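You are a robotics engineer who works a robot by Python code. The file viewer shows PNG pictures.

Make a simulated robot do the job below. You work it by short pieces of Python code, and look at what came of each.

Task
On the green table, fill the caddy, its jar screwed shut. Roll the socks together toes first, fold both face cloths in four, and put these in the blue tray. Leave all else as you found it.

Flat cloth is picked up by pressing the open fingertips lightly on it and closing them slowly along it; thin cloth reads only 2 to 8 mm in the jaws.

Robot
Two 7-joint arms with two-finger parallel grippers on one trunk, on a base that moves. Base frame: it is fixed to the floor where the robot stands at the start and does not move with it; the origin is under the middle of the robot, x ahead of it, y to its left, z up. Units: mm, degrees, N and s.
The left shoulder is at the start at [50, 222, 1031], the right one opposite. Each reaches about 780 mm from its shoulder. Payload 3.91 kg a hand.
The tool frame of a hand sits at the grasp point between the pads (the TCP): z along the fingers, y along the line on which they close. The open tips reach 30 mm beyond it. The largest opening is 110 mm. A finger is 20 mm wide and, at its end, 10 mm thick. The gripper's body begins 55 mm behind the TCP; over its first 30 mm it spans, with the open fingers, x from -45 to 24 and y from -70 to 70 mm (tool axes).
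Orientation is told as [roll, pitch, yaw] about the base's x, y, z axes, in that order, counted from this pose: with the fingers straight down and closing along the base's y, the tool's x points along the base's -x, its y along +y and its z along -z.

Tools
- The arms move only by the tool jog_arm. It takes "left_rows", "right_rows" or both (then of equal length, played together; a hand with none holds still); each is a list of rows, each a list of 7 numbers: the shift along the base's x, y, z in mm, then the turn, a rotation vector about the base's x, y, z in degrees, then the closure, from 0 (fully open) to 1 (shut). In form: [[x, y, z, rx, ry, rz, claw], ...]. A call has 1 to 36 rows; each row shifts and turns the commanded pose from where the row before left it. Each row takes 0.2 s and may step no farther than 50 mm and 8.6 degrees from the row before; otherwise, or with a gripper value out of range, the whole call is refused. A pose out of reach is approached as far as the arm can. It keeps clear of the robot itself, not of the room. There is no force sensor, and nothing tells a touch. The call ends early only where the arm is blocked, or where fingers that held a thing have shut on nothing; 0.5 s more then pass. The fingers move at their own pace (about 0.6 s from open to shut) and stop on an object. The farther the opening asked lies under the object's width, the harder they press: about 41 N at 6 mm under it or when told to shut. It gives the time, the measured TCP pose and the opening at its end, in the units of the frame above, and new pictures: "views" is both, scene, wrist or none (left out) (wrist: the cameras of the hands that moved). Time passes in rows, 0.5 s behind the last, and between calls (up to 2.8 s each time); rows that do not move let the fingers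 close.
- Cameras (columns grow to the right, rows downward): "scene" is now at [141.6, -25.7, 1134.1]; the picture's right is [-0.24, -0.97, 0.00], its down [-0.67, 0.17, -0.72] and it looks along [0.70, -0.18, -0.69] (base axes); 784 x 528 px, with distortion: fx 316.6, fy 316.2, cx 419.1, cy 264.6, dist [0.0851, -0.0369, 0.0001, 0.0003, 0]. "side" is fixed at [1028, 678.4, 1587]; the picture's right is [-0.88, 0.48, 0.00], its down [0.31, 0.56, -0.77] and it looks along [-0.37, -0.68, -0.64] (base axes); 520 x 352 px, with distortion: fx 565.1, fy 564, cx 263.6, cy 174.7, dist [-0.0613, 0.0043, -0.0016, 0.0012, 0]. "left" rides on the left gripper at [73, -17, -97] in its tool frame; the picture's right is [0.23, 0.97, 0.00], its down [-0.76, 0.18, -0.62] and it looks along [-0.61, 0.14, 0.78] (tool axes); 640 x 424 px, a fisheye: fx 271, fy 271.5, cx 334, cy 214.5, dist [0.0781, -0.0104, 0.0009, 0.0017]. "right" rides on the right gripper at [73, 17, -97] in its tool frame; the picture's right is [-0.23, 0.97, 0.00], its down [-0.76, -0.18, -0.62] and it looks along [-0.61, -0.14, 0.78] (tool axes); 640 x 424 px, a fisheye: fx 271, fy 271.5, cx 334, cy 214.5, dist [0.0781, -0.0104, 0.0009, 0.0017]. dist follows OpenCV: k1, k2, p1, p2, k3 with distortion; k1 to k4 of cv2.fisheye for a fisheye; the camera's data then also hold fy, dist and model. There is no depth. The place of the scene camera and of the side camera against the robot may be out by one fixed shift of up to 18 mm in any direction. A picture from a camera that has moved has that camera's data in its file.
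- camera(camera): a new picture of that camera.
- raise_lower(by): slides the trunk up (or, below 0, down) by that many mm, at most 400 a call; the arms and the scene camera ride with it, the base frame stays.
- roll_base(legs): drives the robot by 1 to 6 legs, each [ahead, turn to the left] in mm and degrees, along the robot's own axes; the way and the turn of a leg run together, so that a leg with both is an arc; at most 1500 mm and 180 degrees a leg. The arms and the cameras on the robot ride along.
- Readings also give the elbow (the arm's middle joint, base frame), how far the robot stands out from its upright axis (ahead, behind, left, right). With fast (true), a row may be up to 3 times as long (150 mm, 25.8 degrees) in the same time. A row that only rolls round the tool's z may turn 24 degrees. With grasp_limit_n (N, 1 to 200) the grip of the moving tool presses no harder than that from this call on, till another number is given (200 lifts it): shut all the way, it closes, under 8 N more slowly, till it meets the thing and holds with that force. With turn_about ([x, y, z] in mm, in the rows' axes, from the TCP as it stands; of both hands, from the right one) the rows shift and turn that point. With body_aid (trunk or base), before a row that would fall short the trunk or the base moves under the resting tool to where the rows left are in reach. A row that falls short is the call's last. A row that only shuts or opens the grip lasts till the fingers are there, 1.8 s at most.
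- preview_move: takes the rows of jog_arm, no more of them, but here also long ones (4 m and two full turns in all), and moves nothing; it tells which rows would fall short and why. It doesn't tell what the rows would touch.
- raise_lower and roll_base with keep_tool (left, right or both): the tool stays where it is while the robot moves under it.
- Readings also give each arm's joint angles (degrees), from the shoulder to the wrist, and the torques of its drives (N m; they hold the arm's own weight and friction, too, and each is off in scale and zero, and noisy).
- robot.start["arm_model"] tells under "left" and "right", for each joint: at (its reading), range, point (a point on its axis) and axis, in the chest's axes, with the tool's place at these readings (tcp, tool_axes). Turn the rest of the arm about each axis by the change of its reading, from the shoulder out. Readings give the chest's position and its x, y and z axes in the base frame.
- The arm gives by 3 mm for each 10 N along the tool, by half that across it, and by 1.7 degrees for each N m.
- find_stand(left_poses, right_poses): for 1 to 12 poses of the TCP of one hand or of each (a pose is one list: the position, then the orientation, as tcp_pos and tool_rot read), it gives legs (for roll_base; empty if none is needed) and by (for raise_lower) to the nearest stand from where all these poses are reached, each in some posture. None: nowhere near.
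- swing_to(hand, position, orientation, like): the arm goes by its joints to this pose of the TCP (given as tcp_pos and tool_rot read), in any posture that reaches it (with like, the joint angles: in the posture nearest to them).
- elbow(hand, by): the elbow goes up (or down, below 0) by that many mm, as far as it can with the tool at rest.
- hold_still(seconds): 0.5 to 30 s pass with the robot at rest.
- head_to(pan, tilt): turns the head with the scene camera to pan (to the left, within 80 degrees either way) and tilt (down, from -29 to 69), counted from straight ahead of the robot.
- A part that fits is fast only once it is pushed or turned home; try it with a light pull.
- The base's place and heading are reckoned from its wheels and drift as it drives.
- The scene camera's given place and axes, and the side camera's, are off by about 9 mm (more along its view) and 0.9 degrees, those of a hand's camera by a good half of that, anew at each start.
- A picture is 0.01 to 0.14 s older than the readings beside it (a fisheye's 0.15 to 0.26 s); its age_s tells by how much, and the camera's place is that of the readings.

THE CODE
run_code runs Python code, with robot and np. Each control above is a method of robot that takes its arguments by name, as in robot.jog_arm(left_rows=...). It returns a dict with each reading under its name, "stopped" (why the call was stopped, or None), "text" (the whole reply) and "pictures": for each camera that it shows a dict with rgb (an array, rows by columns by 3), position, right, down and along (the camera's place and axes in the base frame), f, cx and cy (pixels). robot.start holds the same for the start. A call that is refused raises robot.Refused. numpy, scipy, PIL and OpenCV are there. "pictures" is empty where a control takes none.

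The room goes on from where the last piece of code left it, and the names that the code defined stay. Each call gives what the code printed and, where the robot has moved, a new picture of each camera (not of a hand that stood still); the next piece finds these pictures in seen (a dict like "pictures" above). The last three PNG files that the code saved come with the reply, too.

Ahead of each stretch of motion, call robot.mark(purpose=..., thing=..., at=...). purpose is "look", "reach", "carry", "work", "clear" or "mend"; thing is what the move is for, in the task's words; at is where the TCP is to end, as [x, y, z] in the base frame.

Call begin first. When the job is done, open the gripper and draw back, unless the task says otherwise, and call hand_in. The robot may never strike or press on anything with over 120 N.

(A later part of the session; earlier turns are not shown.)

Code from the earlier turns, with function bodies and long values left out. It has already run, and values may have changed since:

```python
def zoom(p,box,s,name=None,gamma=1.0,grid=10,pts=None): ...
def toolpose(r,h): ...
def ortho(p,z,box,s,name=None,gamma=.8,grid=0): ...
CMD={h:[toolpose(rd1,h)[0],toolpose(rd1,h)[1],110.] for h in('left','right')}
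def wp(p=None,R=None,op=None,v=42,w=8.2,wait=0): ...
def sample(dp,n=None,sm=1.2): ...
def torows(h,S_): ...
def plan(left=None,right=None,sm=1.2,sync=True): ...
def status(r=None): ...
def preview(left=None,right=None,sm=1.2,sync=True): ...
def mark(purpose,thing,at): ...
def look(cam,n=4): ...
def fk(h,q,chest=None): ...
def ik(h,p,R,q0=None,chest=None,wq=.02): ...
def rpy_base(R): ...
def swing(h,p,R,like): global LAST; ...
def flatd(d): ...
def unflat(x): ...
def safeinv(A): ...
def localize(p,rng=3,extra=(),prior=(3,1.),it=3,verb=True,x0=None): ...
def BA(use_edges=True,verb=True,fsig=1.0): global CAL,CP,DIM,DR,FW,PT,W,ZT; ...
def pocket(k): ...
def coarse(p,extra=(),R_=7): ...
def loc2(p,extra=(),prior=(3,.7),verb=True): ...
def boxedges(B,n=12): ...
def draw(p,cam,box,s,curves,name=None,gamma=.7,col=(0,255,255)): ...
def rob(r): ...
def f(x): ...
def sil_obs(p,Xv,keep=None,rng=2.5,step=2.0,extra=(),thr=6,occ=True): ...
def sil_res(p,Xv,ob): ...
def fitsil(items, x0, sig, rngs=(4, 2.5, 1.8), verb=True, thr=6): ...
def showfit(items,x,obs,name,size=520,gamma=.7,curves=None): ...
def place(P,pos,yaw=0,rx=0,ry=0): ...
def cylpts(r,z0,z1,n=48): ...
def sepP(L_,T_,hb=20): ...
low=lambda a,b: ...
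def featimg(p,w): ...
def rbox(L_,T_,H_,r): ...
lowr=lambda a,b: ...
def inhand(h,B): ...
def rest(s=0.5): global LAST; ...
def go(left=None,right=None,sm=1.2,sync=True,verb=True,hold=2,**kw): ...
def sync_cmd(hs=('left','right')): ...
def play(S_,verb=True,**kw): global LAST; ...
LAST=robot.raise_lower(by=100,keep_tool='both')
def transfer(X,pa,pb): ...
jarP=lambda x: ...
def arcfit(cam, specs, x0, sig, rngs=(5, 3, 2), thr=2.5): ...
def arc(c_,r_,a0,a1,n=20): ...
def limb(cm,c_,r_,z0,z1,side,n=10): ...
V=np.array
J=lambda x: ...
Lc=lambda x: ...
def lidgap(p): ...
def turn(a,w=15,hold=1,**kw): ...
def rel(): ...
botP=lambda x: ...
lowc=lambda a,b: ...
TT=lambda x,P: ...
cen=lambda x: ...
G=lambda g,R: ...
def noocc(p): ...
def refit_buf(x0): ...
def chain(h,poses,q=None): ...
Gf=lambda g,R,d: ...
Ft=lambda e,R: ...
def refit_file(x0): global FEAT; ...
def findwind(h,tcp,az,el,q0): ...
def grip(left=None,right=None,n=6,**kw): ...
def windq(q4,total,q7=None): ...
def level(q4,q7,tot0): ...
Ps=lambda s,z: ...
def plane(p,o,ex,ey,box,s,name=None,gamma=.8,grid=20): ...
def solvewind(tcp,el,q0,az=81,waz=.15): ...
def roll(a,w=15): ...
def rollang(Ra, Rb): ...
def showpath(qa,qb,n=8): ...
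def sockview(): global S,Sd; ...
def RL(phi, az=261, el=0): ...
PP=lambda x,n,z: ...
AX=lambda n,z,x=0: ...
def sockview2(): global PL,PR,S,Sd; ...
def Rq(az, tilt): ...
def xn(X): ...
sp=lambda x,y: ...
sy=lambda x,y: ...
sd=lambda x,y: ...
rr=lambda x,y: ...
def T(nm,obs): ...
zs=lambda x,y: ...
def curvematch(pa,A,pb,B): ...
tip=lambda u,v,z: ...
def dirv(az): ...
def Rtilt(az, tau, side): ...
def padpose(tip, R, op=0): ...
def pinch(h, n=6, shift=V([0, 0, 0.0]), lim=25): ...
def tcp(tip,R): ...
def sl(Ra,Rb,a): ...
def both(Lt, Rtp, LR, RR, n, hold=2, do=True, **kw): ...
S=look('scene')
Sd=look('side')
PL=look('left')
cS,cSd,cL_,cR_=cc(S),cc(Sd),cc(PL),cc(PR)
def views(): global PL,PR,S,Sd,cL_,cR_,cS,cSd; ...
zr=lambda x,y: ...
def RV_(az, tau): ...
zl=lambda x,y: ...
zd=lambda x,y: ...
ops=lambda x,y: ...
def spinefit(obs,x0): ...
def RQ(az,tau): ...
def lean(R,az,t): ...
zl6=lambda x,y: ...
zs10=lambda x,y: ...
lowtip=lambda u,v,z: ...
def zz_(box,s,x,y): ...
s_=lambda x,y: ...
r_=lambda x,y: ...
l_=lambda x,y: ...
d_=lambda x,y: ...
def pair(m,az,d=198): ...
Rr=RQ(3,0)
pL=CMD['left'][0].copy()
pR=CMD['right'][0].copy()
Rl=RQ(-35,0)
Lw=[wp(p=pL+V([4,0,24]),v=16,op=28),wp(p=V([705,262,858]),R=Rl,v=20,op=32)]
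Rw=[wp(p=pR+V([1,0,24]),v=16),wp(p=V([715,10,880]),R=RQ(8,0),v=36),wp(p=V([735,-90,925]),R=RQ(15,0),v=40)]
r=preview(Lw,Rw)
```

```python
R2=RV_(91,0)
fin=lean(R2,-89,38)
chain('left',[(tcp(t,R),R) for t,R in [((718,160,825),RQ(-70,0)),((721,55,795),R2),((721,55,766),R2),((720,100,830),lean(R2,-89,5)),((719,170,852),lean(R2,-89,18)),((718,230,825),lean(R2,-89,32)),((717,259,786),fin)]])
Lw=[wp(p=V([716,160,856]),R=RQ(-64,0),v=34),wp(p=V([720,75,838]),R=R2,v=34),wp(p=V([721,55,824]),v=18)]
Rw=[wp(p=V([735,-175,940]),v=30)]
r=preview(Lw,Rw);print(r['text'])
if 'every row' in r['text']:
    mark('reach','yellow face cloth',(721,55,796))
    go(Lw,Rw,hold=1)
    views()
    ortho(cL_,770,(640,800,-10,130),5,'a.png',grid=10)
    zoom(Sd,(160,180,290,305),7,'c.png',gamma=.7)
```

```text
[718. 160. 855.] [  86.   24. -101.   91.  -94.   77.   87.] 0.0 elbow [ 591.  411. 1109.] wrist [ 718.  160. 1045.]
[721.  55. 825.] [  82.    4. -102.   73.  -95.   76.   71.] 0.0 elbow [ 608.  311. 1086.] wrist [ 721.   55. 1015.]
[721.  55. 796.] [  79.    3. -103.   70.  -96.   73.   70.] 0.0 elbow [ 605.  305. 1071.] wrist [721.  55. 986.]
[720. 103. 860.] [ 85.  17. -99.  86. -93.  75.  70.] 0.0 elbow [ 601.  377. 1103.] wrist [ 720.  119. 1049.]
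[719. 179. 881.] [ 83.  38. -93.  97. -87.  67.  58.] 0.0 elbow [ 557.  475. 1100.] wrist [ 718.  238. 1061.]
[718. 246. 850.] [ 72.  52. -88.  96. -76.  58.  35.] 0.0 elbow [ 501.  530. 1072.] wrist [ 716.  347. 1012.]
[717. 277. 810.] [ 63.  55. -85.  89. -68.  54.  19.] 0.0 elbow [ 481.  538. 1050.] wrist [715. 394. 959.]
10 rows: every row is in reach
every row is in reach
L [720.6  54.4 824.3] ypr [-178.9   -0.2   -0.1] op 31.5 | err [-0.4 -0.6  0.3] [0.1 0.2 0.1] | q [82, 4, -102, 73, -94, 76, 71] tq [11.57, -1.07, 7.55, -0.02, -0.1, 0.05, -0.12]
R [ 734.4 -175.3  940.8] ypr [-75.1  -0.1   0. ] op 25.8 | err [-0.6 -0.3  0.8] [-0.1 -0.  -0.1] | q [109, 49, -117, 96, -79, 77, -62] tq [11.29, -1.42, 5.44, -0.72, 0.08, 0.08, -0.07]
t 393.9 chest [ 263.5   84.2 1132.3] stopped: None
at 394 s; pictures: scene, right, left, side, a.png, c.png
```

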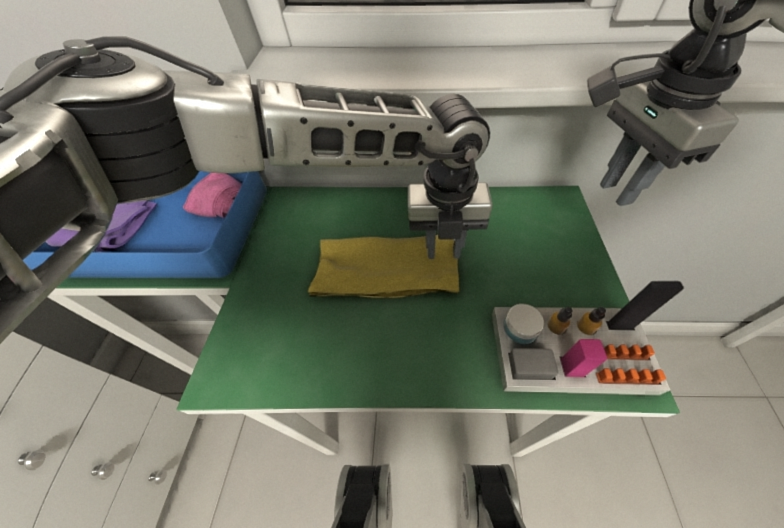

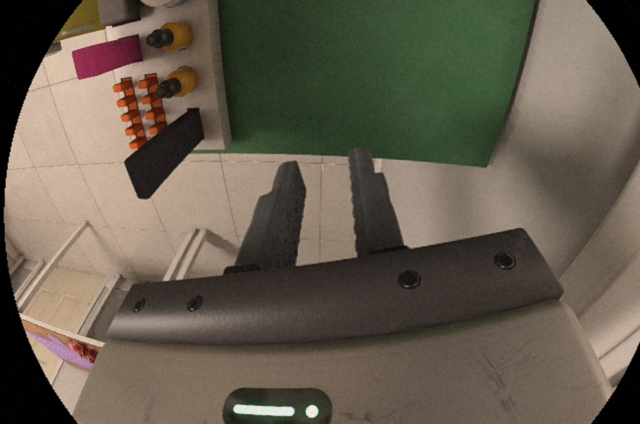

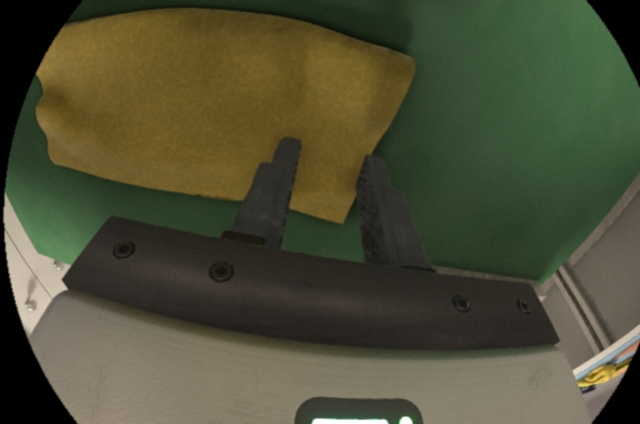

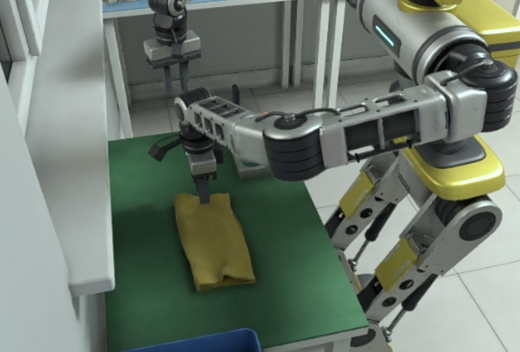

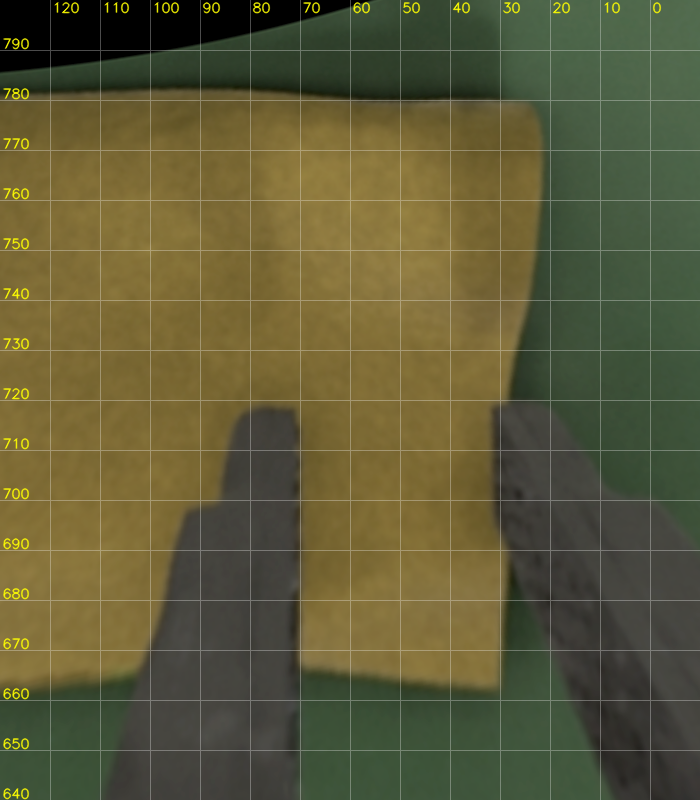

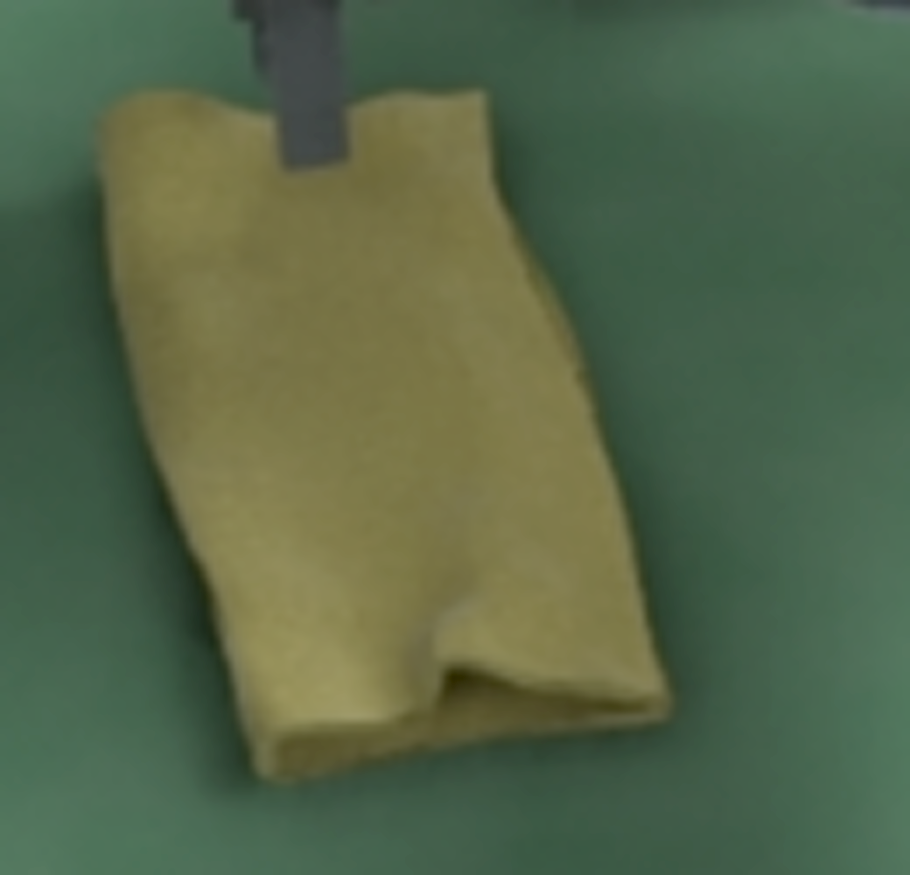

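```python
go(left=[wp(p=V([718,58.5,800]),op=34,v=12),wp(p=V([718,58.5,792.8]),v=5)],sm=.6,hold=1)
z=toolpose(LAST,'left')[0][2]
if 795<z<798:
    go(left=[wp(op=0)],sm=.01,hold=0,grasp_limit_n=25)
views()
zoom(PL,(240,70,440,250),4.5,'a.png',gamma=.7)
zoom(S,(390,215,480,305),9,'b.png',gamma=.7)
```

```text
L [718.   57.6 796.4] ypr [-178.9    0.1    0. ] op 33.4 | err [ 0.  -0.9  3.6] [ 0.  -0.1  0.1] | q [79, 4, -104, 72, -96, 73, 71] tq [9.59, -0.16, 4.96, 1.27, 0.18, 0.15, 0.0]
R [ 734.1 -175.2  940.7] ypr [-75.1  -0.1   0. ] op 25.8 | err [-0.9 -0.2  0.7] [-0.1 -0.  -0.1] | q [109, 49, -117, 96, -79, 77, -62] tq [10.91, -1.78, 5.48, -0.58, 0.08, 0.06, -0.07]
t 395.4 chest [ 263.2   84.3 1132.3] stopped: None
L [718.1  57.7 796.4] ypr [-179.    0.    0.] op 4.2 | err [ 0.1 -0.8  3.6] [0. 0. 0.] | q [79, 4, -104, 72, -96, 73, 71] tq [9.24, -0.52, 4.85, 0.36, 0.28, 0.42, -0.12]
R [ 734.1 -175.2  940.9] ypr [-75.1  -0.1   0. ] op 25.8 | err [-0.9 -0.2  0.9] [-0.1 -0.  -0.1] | q [109, 49, -117, 96, -79, 77, -62] tq [11.05, -1.63, 5.4, -0.58, 0.04, 0.02, -0.05]
t 397.3 chest [ 263.2   84.3 1132.3] stopped: None
at 397 s; pictures: scene, left, side, a.png, b.png
```

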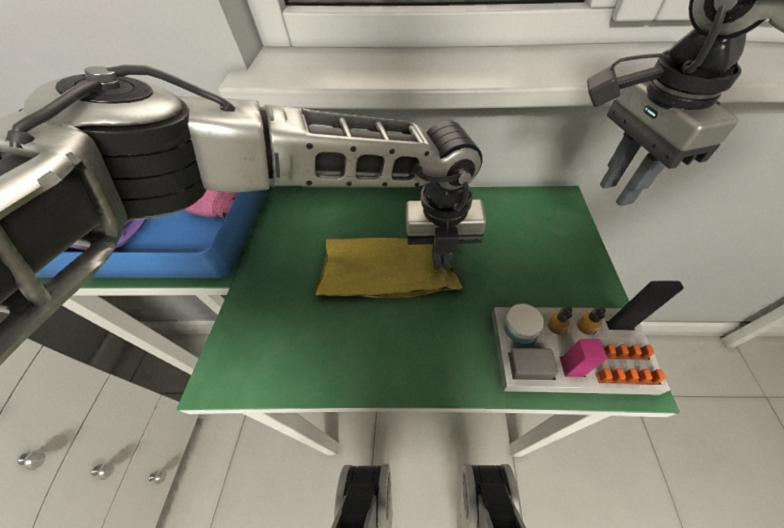

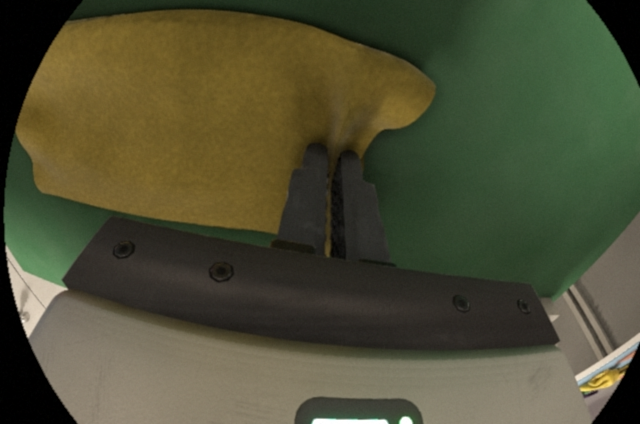

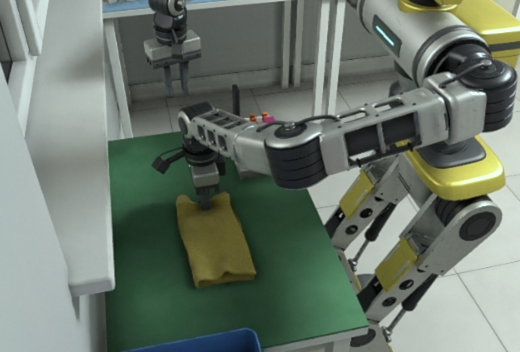

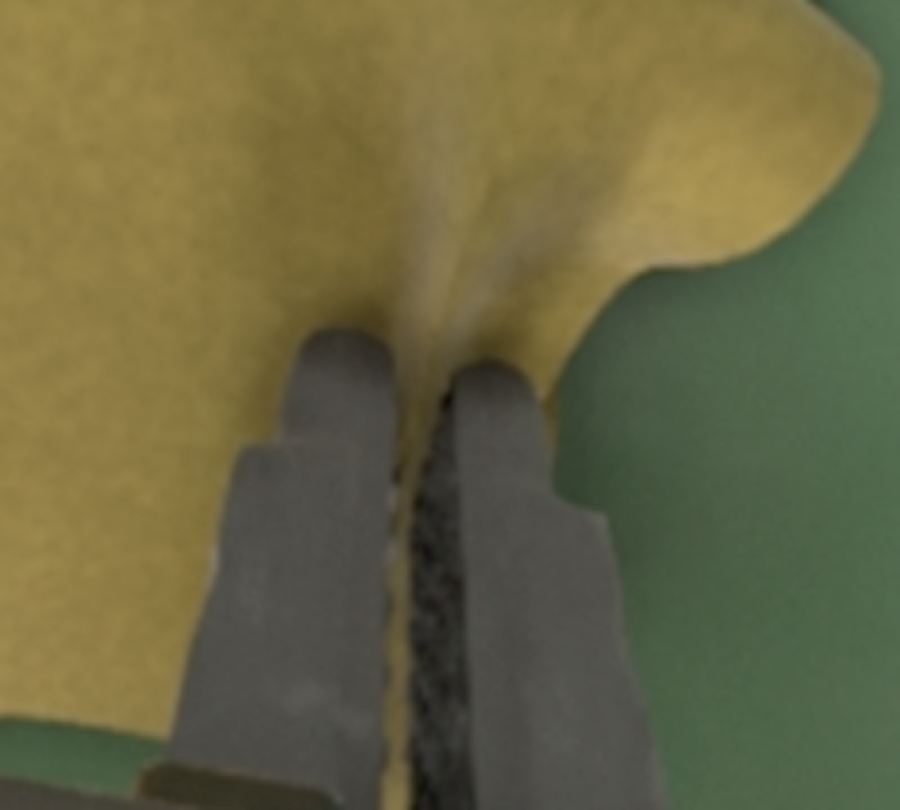

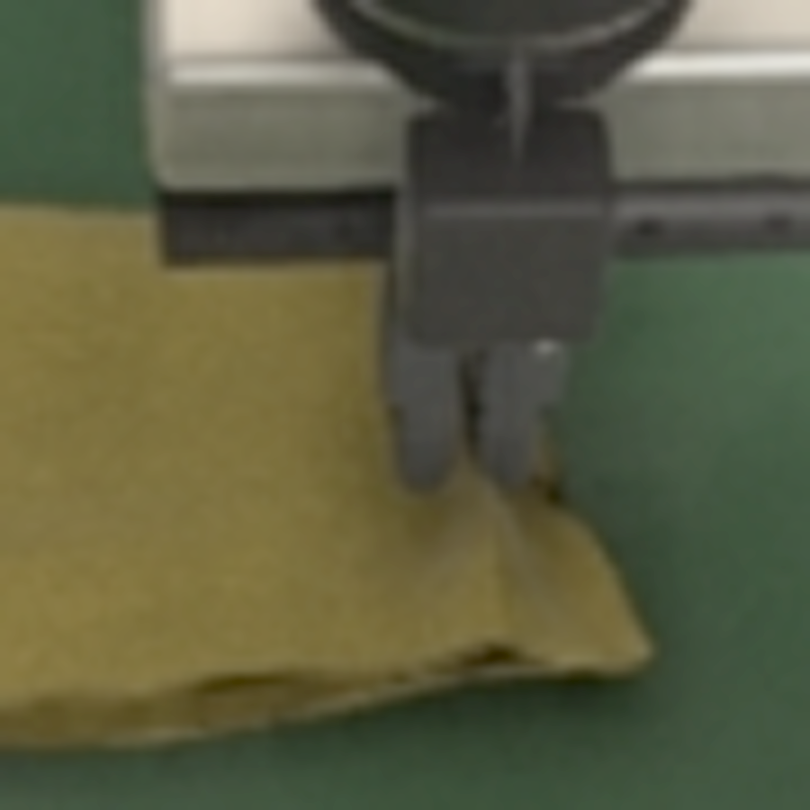

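```python
mark('work','yellow face cloth',tcp((717,247,786),fin))
go(left=[wp(p=V([718,59,802]),v=5),wp(p=V([718,66,830]),v=12)],sm=.6,hold=1)
views()
zoom(S,(380,205,480,305),9,'a.png',gamma=.7)
zoom(PL,(240,30,460,250),4,'b.png',gamma=.7)
zoom(Sd,(160,170,290,305),7,'c.png',gamma=.7)
```

```text
L [717.4  65.6 830.6] ypr [-179.    0.    0.] op 4.6 | err [-0.6 -0.4  0.6] [0. 0. 0.] | q [83, 7, -102, 77, -94, 76, 72] tq [12.06, -0.26, 7.93, -0.11, 0.06, 0.18, -0.15]
R [ 734.4 -175.2  940.9] ypr [-75.1  -0.1   0. ] op 25.8 | err [-0.6 -0.2  0.9] [-0.1 -0.  -0.1] | q [109, 49, -117, 96, -79, 77, -62] tq [10.93, -1.67, 5.42, -0.51, 0.04, 0.02, -0.05]
t 398.6 chest [ 263.5   84.2 1132.3] stopped: None
at 399 s; pictures: scene, left, side, a.png, b.png, c.png
```

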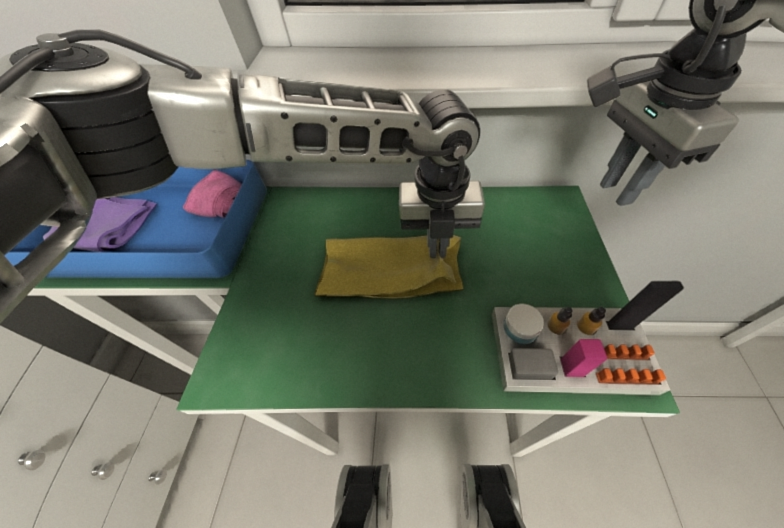

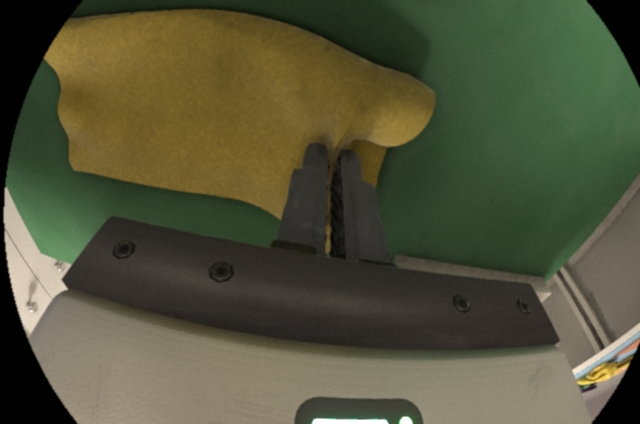

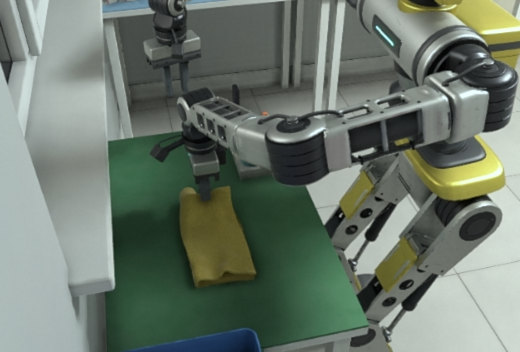

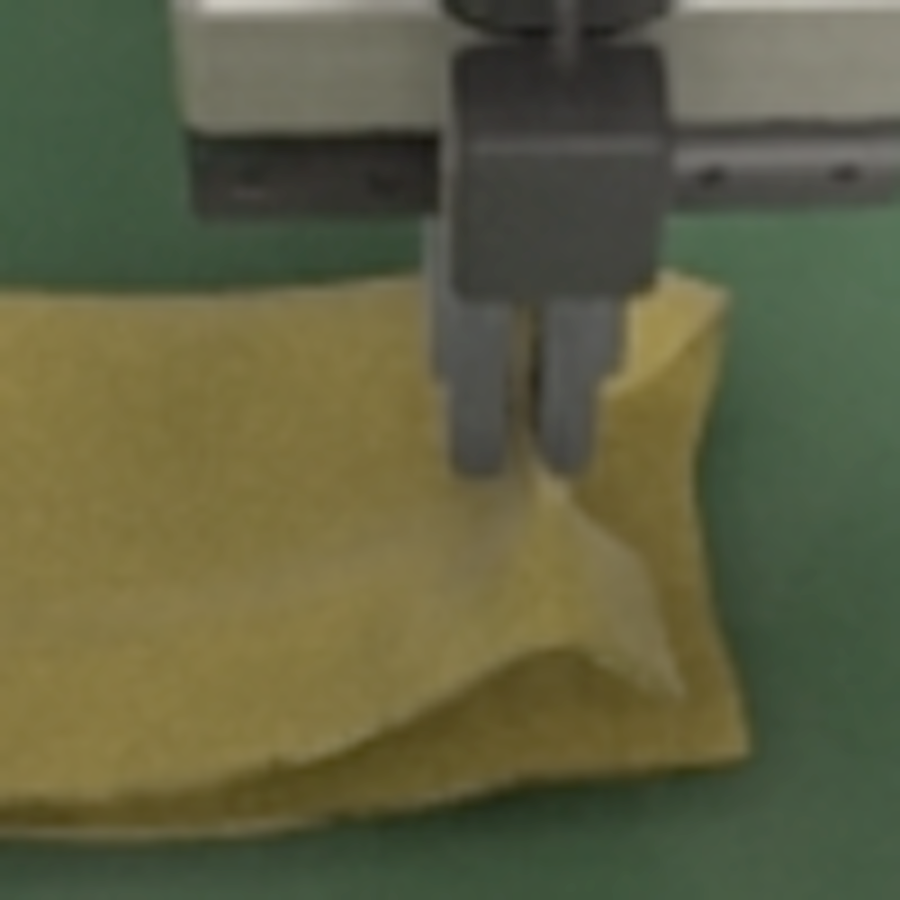

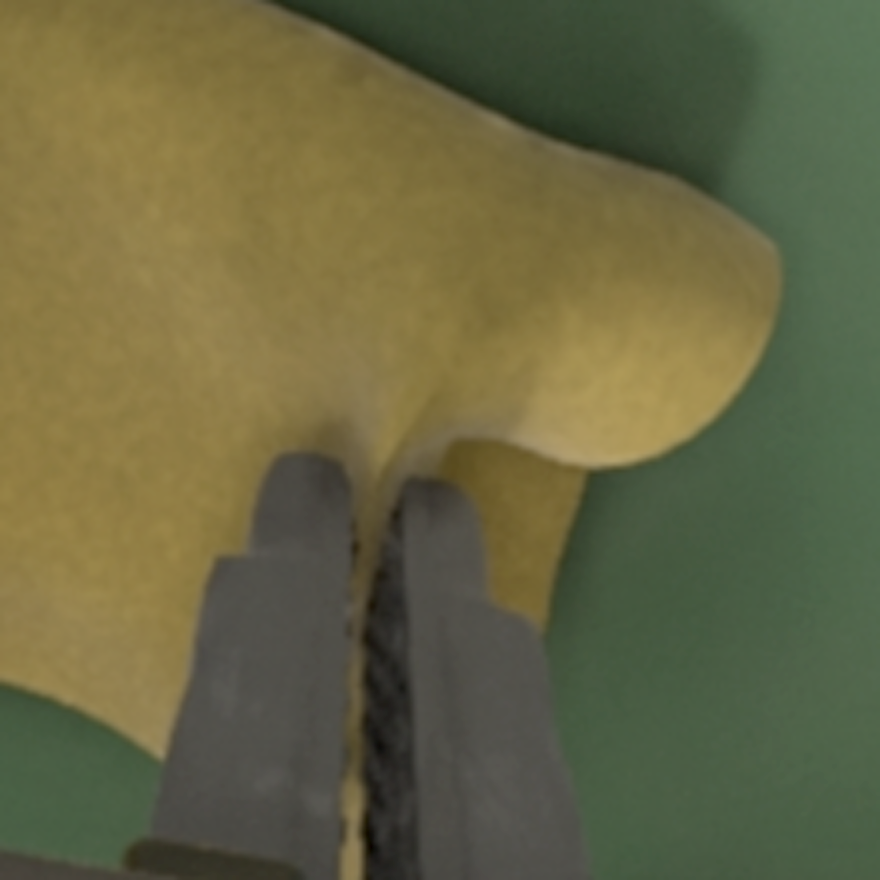

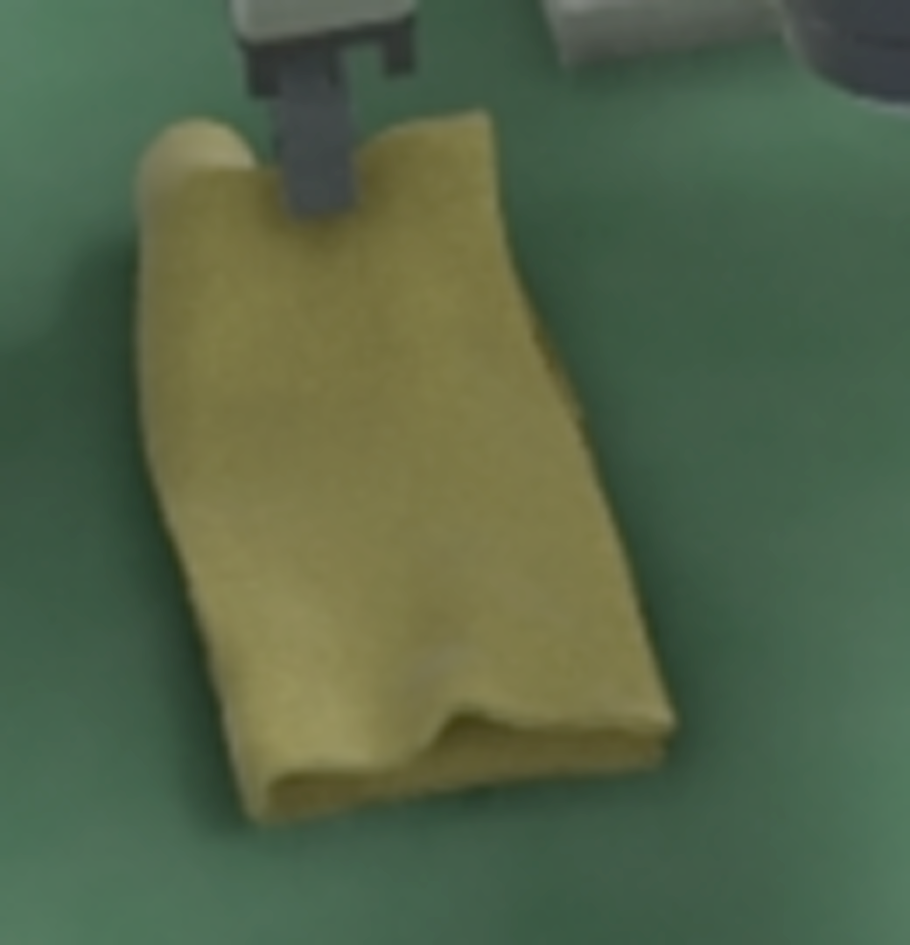

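```python
mark('mend','yellow face cloth',(718,55,796))
go(left=[wp(p=V([718,58,806]),v=12)],sm=.6,hold=0,verb=False)
go(left=[wp(p=V([718,55,810]),op=37,v=2)],sm=.5,hold=1)
views()
zoom(S,(380,205,480,305),9,'a.png',gamma=.7)
ortho(cL_,768,(640,800,-10,130),5,'b.png',grid=10)
ortho(cS,768,(620,820,0,290),3.2,'c.png',grid=20)
```

```text
L [717.8  54.9 810. ] ypr [-179.    0.    0.] op 37.2 | err [-0.2 -0.1  0. ] [0. 0. 0.] | q [81, 4, -103, 73, -95, 74, 71] tq [12.25, -1.0, 7.57, 0.39, -0.03, 0.09, -0.08]
R [ 734.4 -175.2  940.7] ypr [-75.1  -0.1   0. ] op 25.8 | err [-0.6 -0.2  0.7] [-0.1 -0.  -0.1] | q [109, 49, -117, 96, -79, 77, -62] tq [11.04, -1.54, 5.46, -0.52, 0.04, 0.02, -0.07]
t 400.5 chest [ 263.5   84.2 1132.3] stopped: None
at 401 s; pictures: scene, left, side, a.png, b.png, c.png
```

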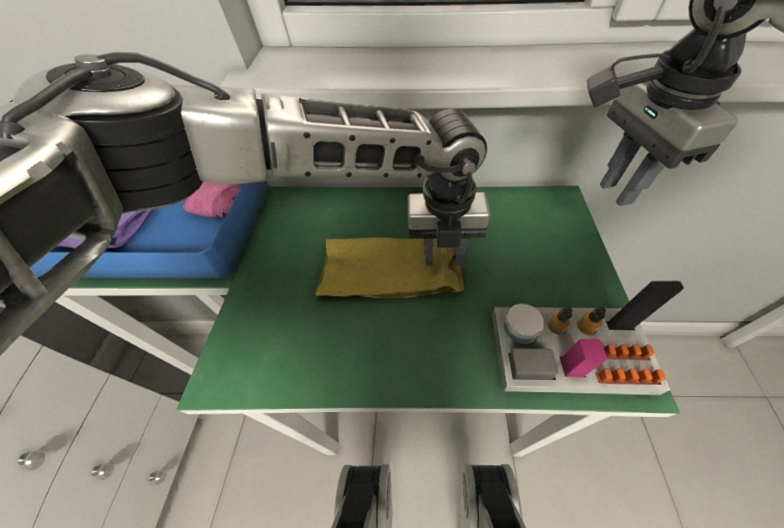

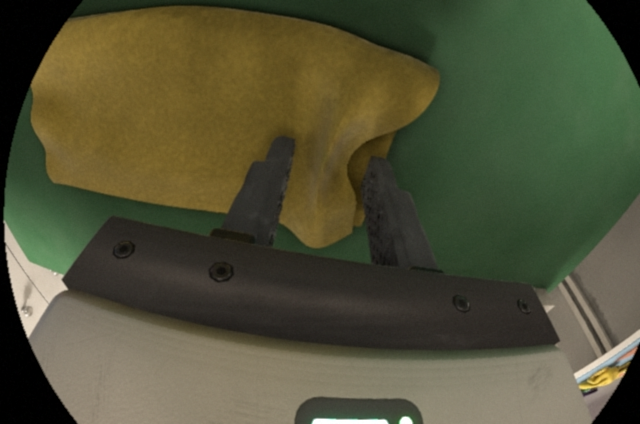

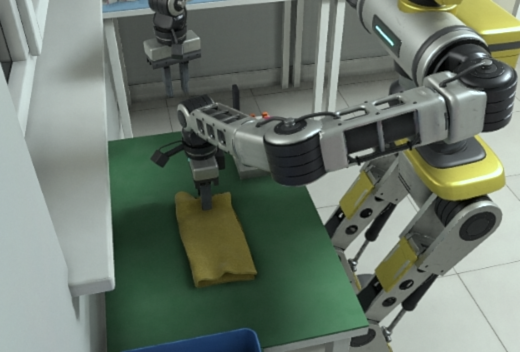

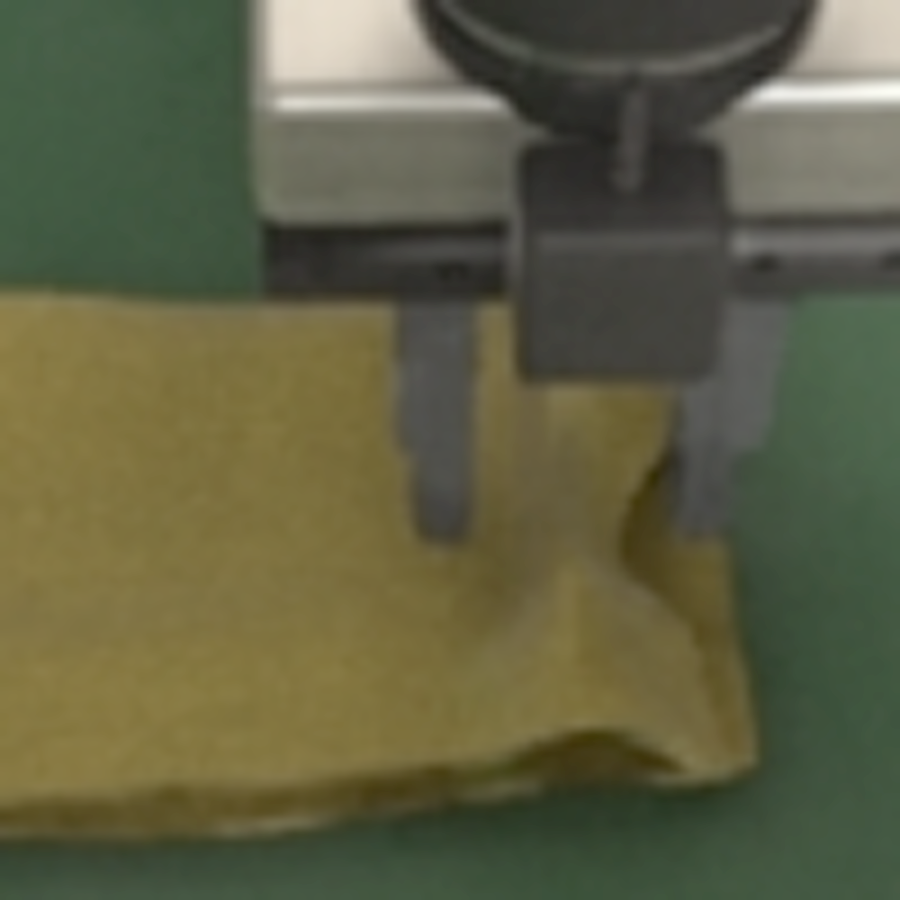

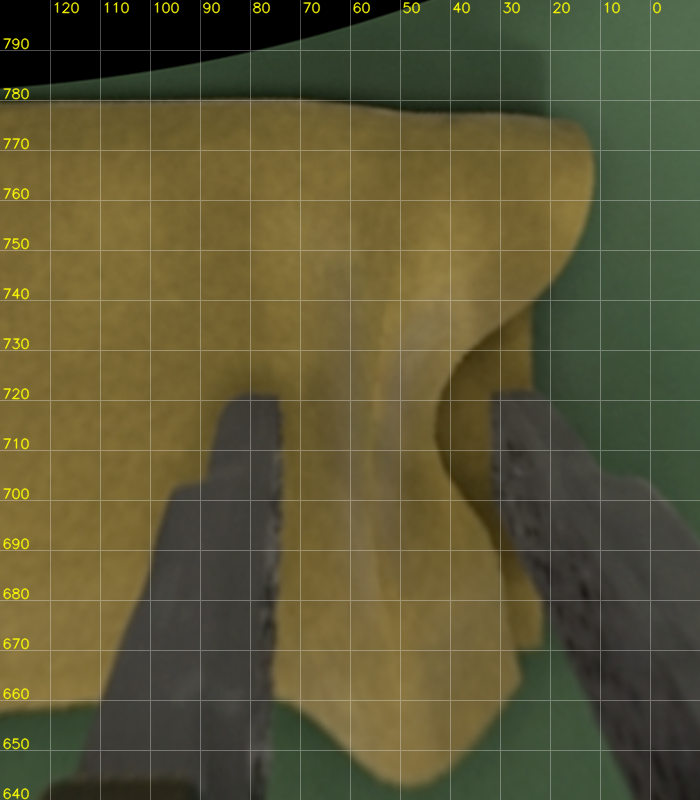

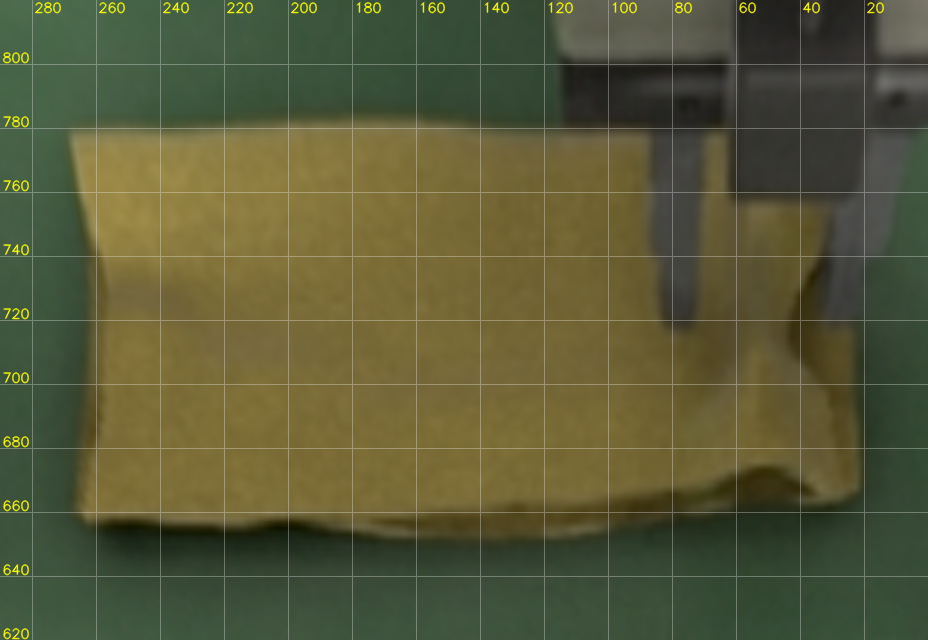

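```python
Ra=lean(R2,91,4)
go(left=[wp(p=tcp((715,56,768),Ra),R=Ra,op=41,v=8),wp(p=tcp((715,56,760.6),Ra),v=5)],sm=.6,hold=1)
views()
zoom(PL,(240,70,440,250),4.5,'a.png',gamma=.7)
zoom(S,(400,225,480,305),10,'b.png',gamma=.7)
```

```text
L [715.   53.2 794.7] ypr [-179.1    0.1   -3.8] op 40.3 | err [-0.1 -0.7  4.2] [-0.2 -0.1 -0.1] | q [80, 1, -105, 69, -96, 76, 72] tq [9.21, -1.16, 4.97, -0.36, -0.19, -0.26, -0.06]
R [ 734.  -175.1  941.1] ypr [-75.1  -0.1   0. ] op 25.8 | err [-1.  -0.1  1.1] [-0.1 -0.  -0.1] | q [109, 49, -117, 96, -79, 77, -62] tq [10.46, -1.66, 5.42, -0.54, 0.03, -0.02, -0.07]
t 401.6 chest [ 262.9   84.4 1132.5] stopped: None
at 402 s; pictures: scene, left, side, a.png, b.png
```

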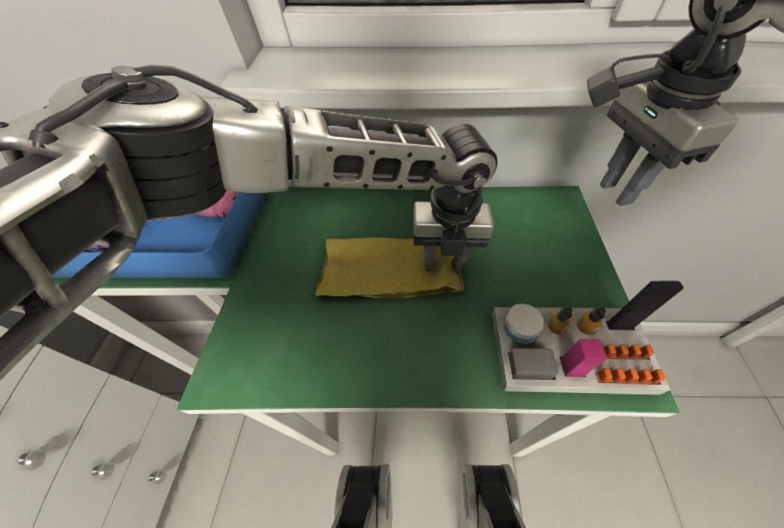

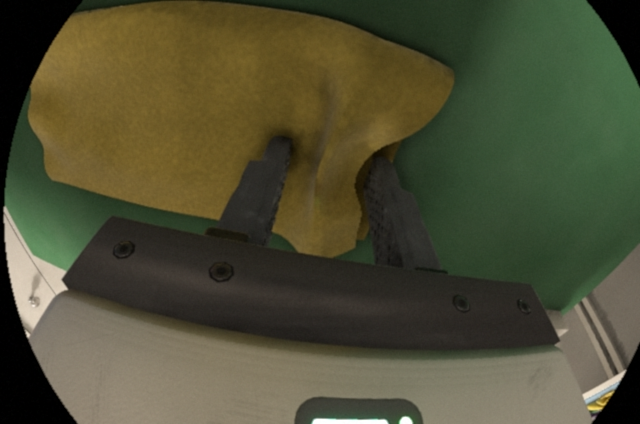

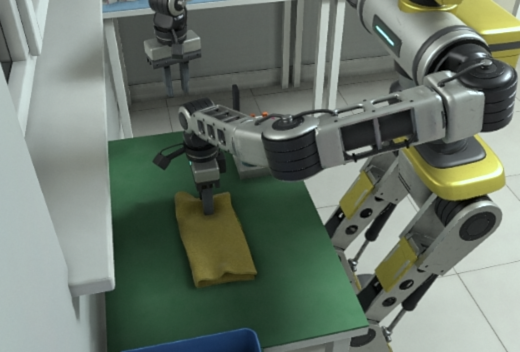

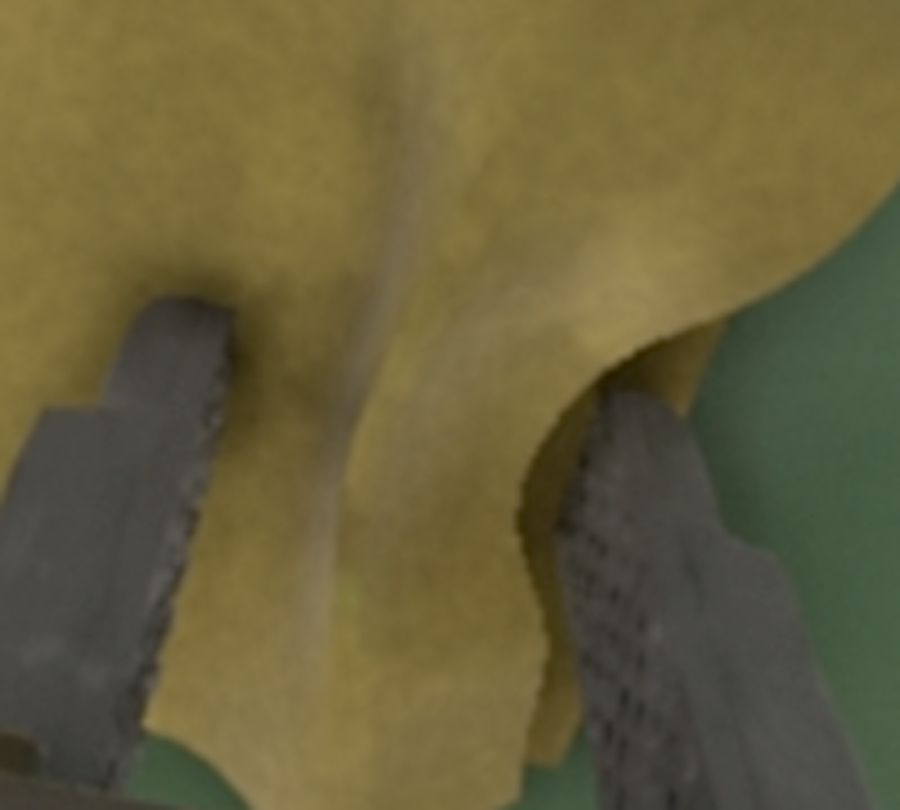

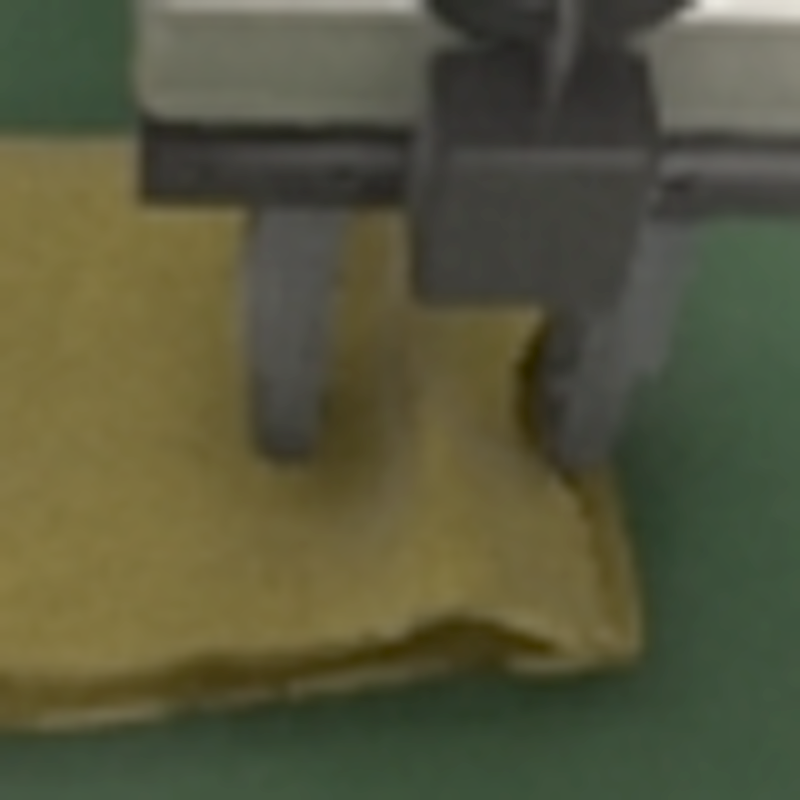

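```python
seq=[]
for op,tl,dv in ((34,4.6,0),(27,5.4,0),(20,6.3,0),(14,7,0),(0,7.3,0),(0,7.5,0),(0,7.5,0)):
    R_=lean(R2,91,tl);seq.append((tcp((715,56+dv,760.7),R_),R_,op))
play({'left':seq},views='none',grasp_limit_n=25)
views()
zoom(PL,(240,70,440,250),4.5,'a.png',gamma=.7)
zoom(S,(400,225,480,305),10,'b.png',gamma=.7)
```

```text
L [715.4  50.8 794.6] ypr [-179.1    0.1   -7.5] op 8.4 | err [ 0.3 -1.2  4.2] [ 0.  -0.1 -0.1] | q [80, -2, -106, 66, -96, 79, 72] tq [8.11, -0.14, 4.38, 0.08, 0.19, 0.19, -0.07]
R [ 734.  -175.2  940.9] ypr [-75.1  -0.1   0. ] op 25.8 | err [-1.  -0.2  0.9] [-0.1 -0.  -0.1] | q [109, 49, -117, 96, -79, 77, -62] tq [11.11, -1.48, 5.42, -0.53, 0.05, 0.03, -0.06]
t 403.2 chest [ 263.1   84.2 1132.3] stopped: None
at 403 s; pictures: scene, left, side, a.png, b.png
```

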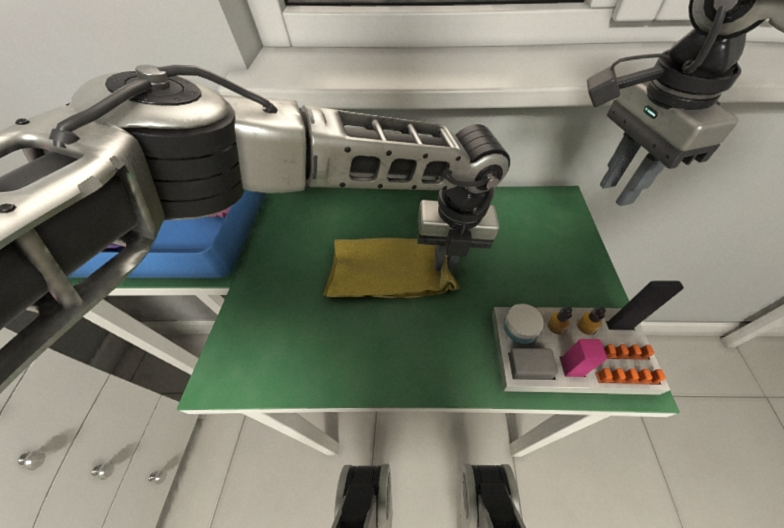

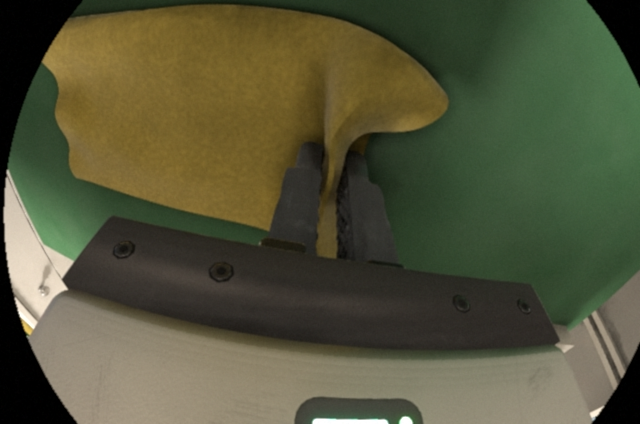

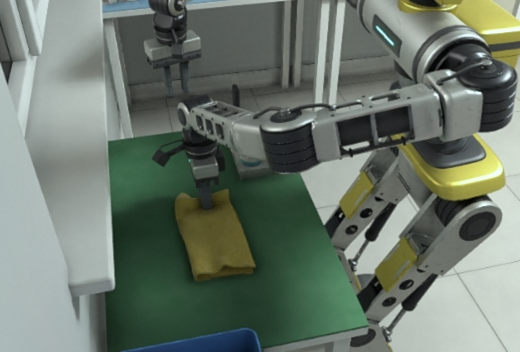

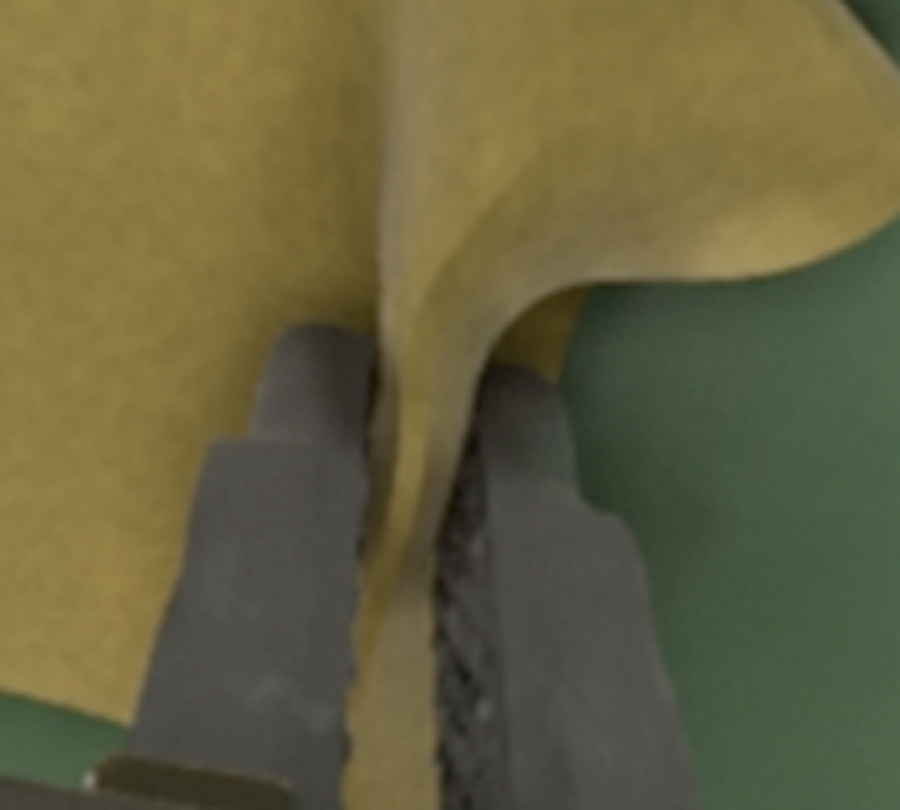

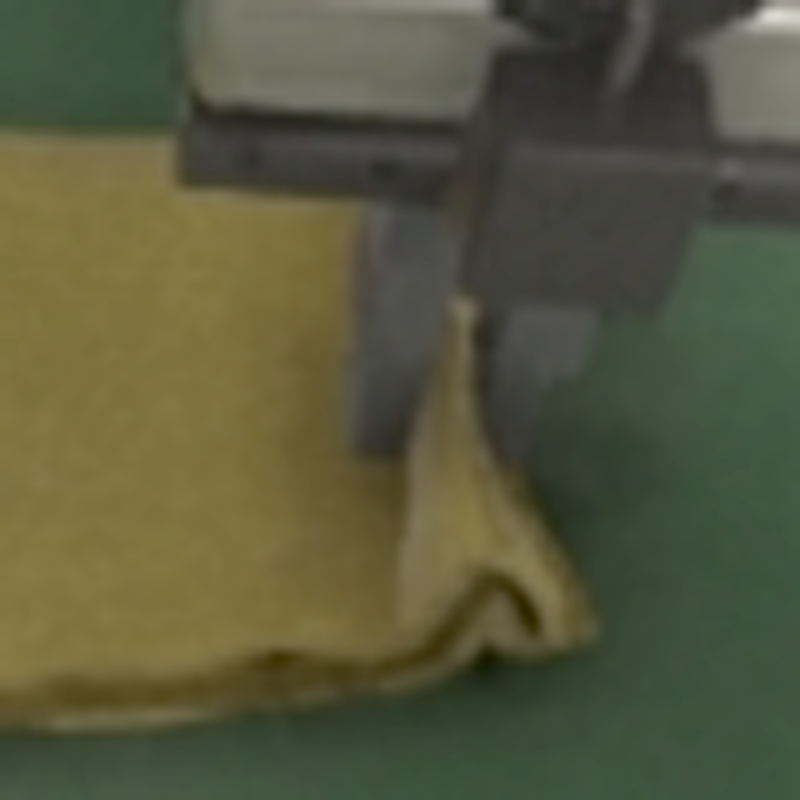

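```python
views()
ortho(cS,768,(620,820,0,290),3.2,'a.png',grid=20)
ortho(cSd,768,(620,820,0,290),3.2,'b.png',grid=20)
```

```text
at 403 s; pictures: a.png, b.png
```

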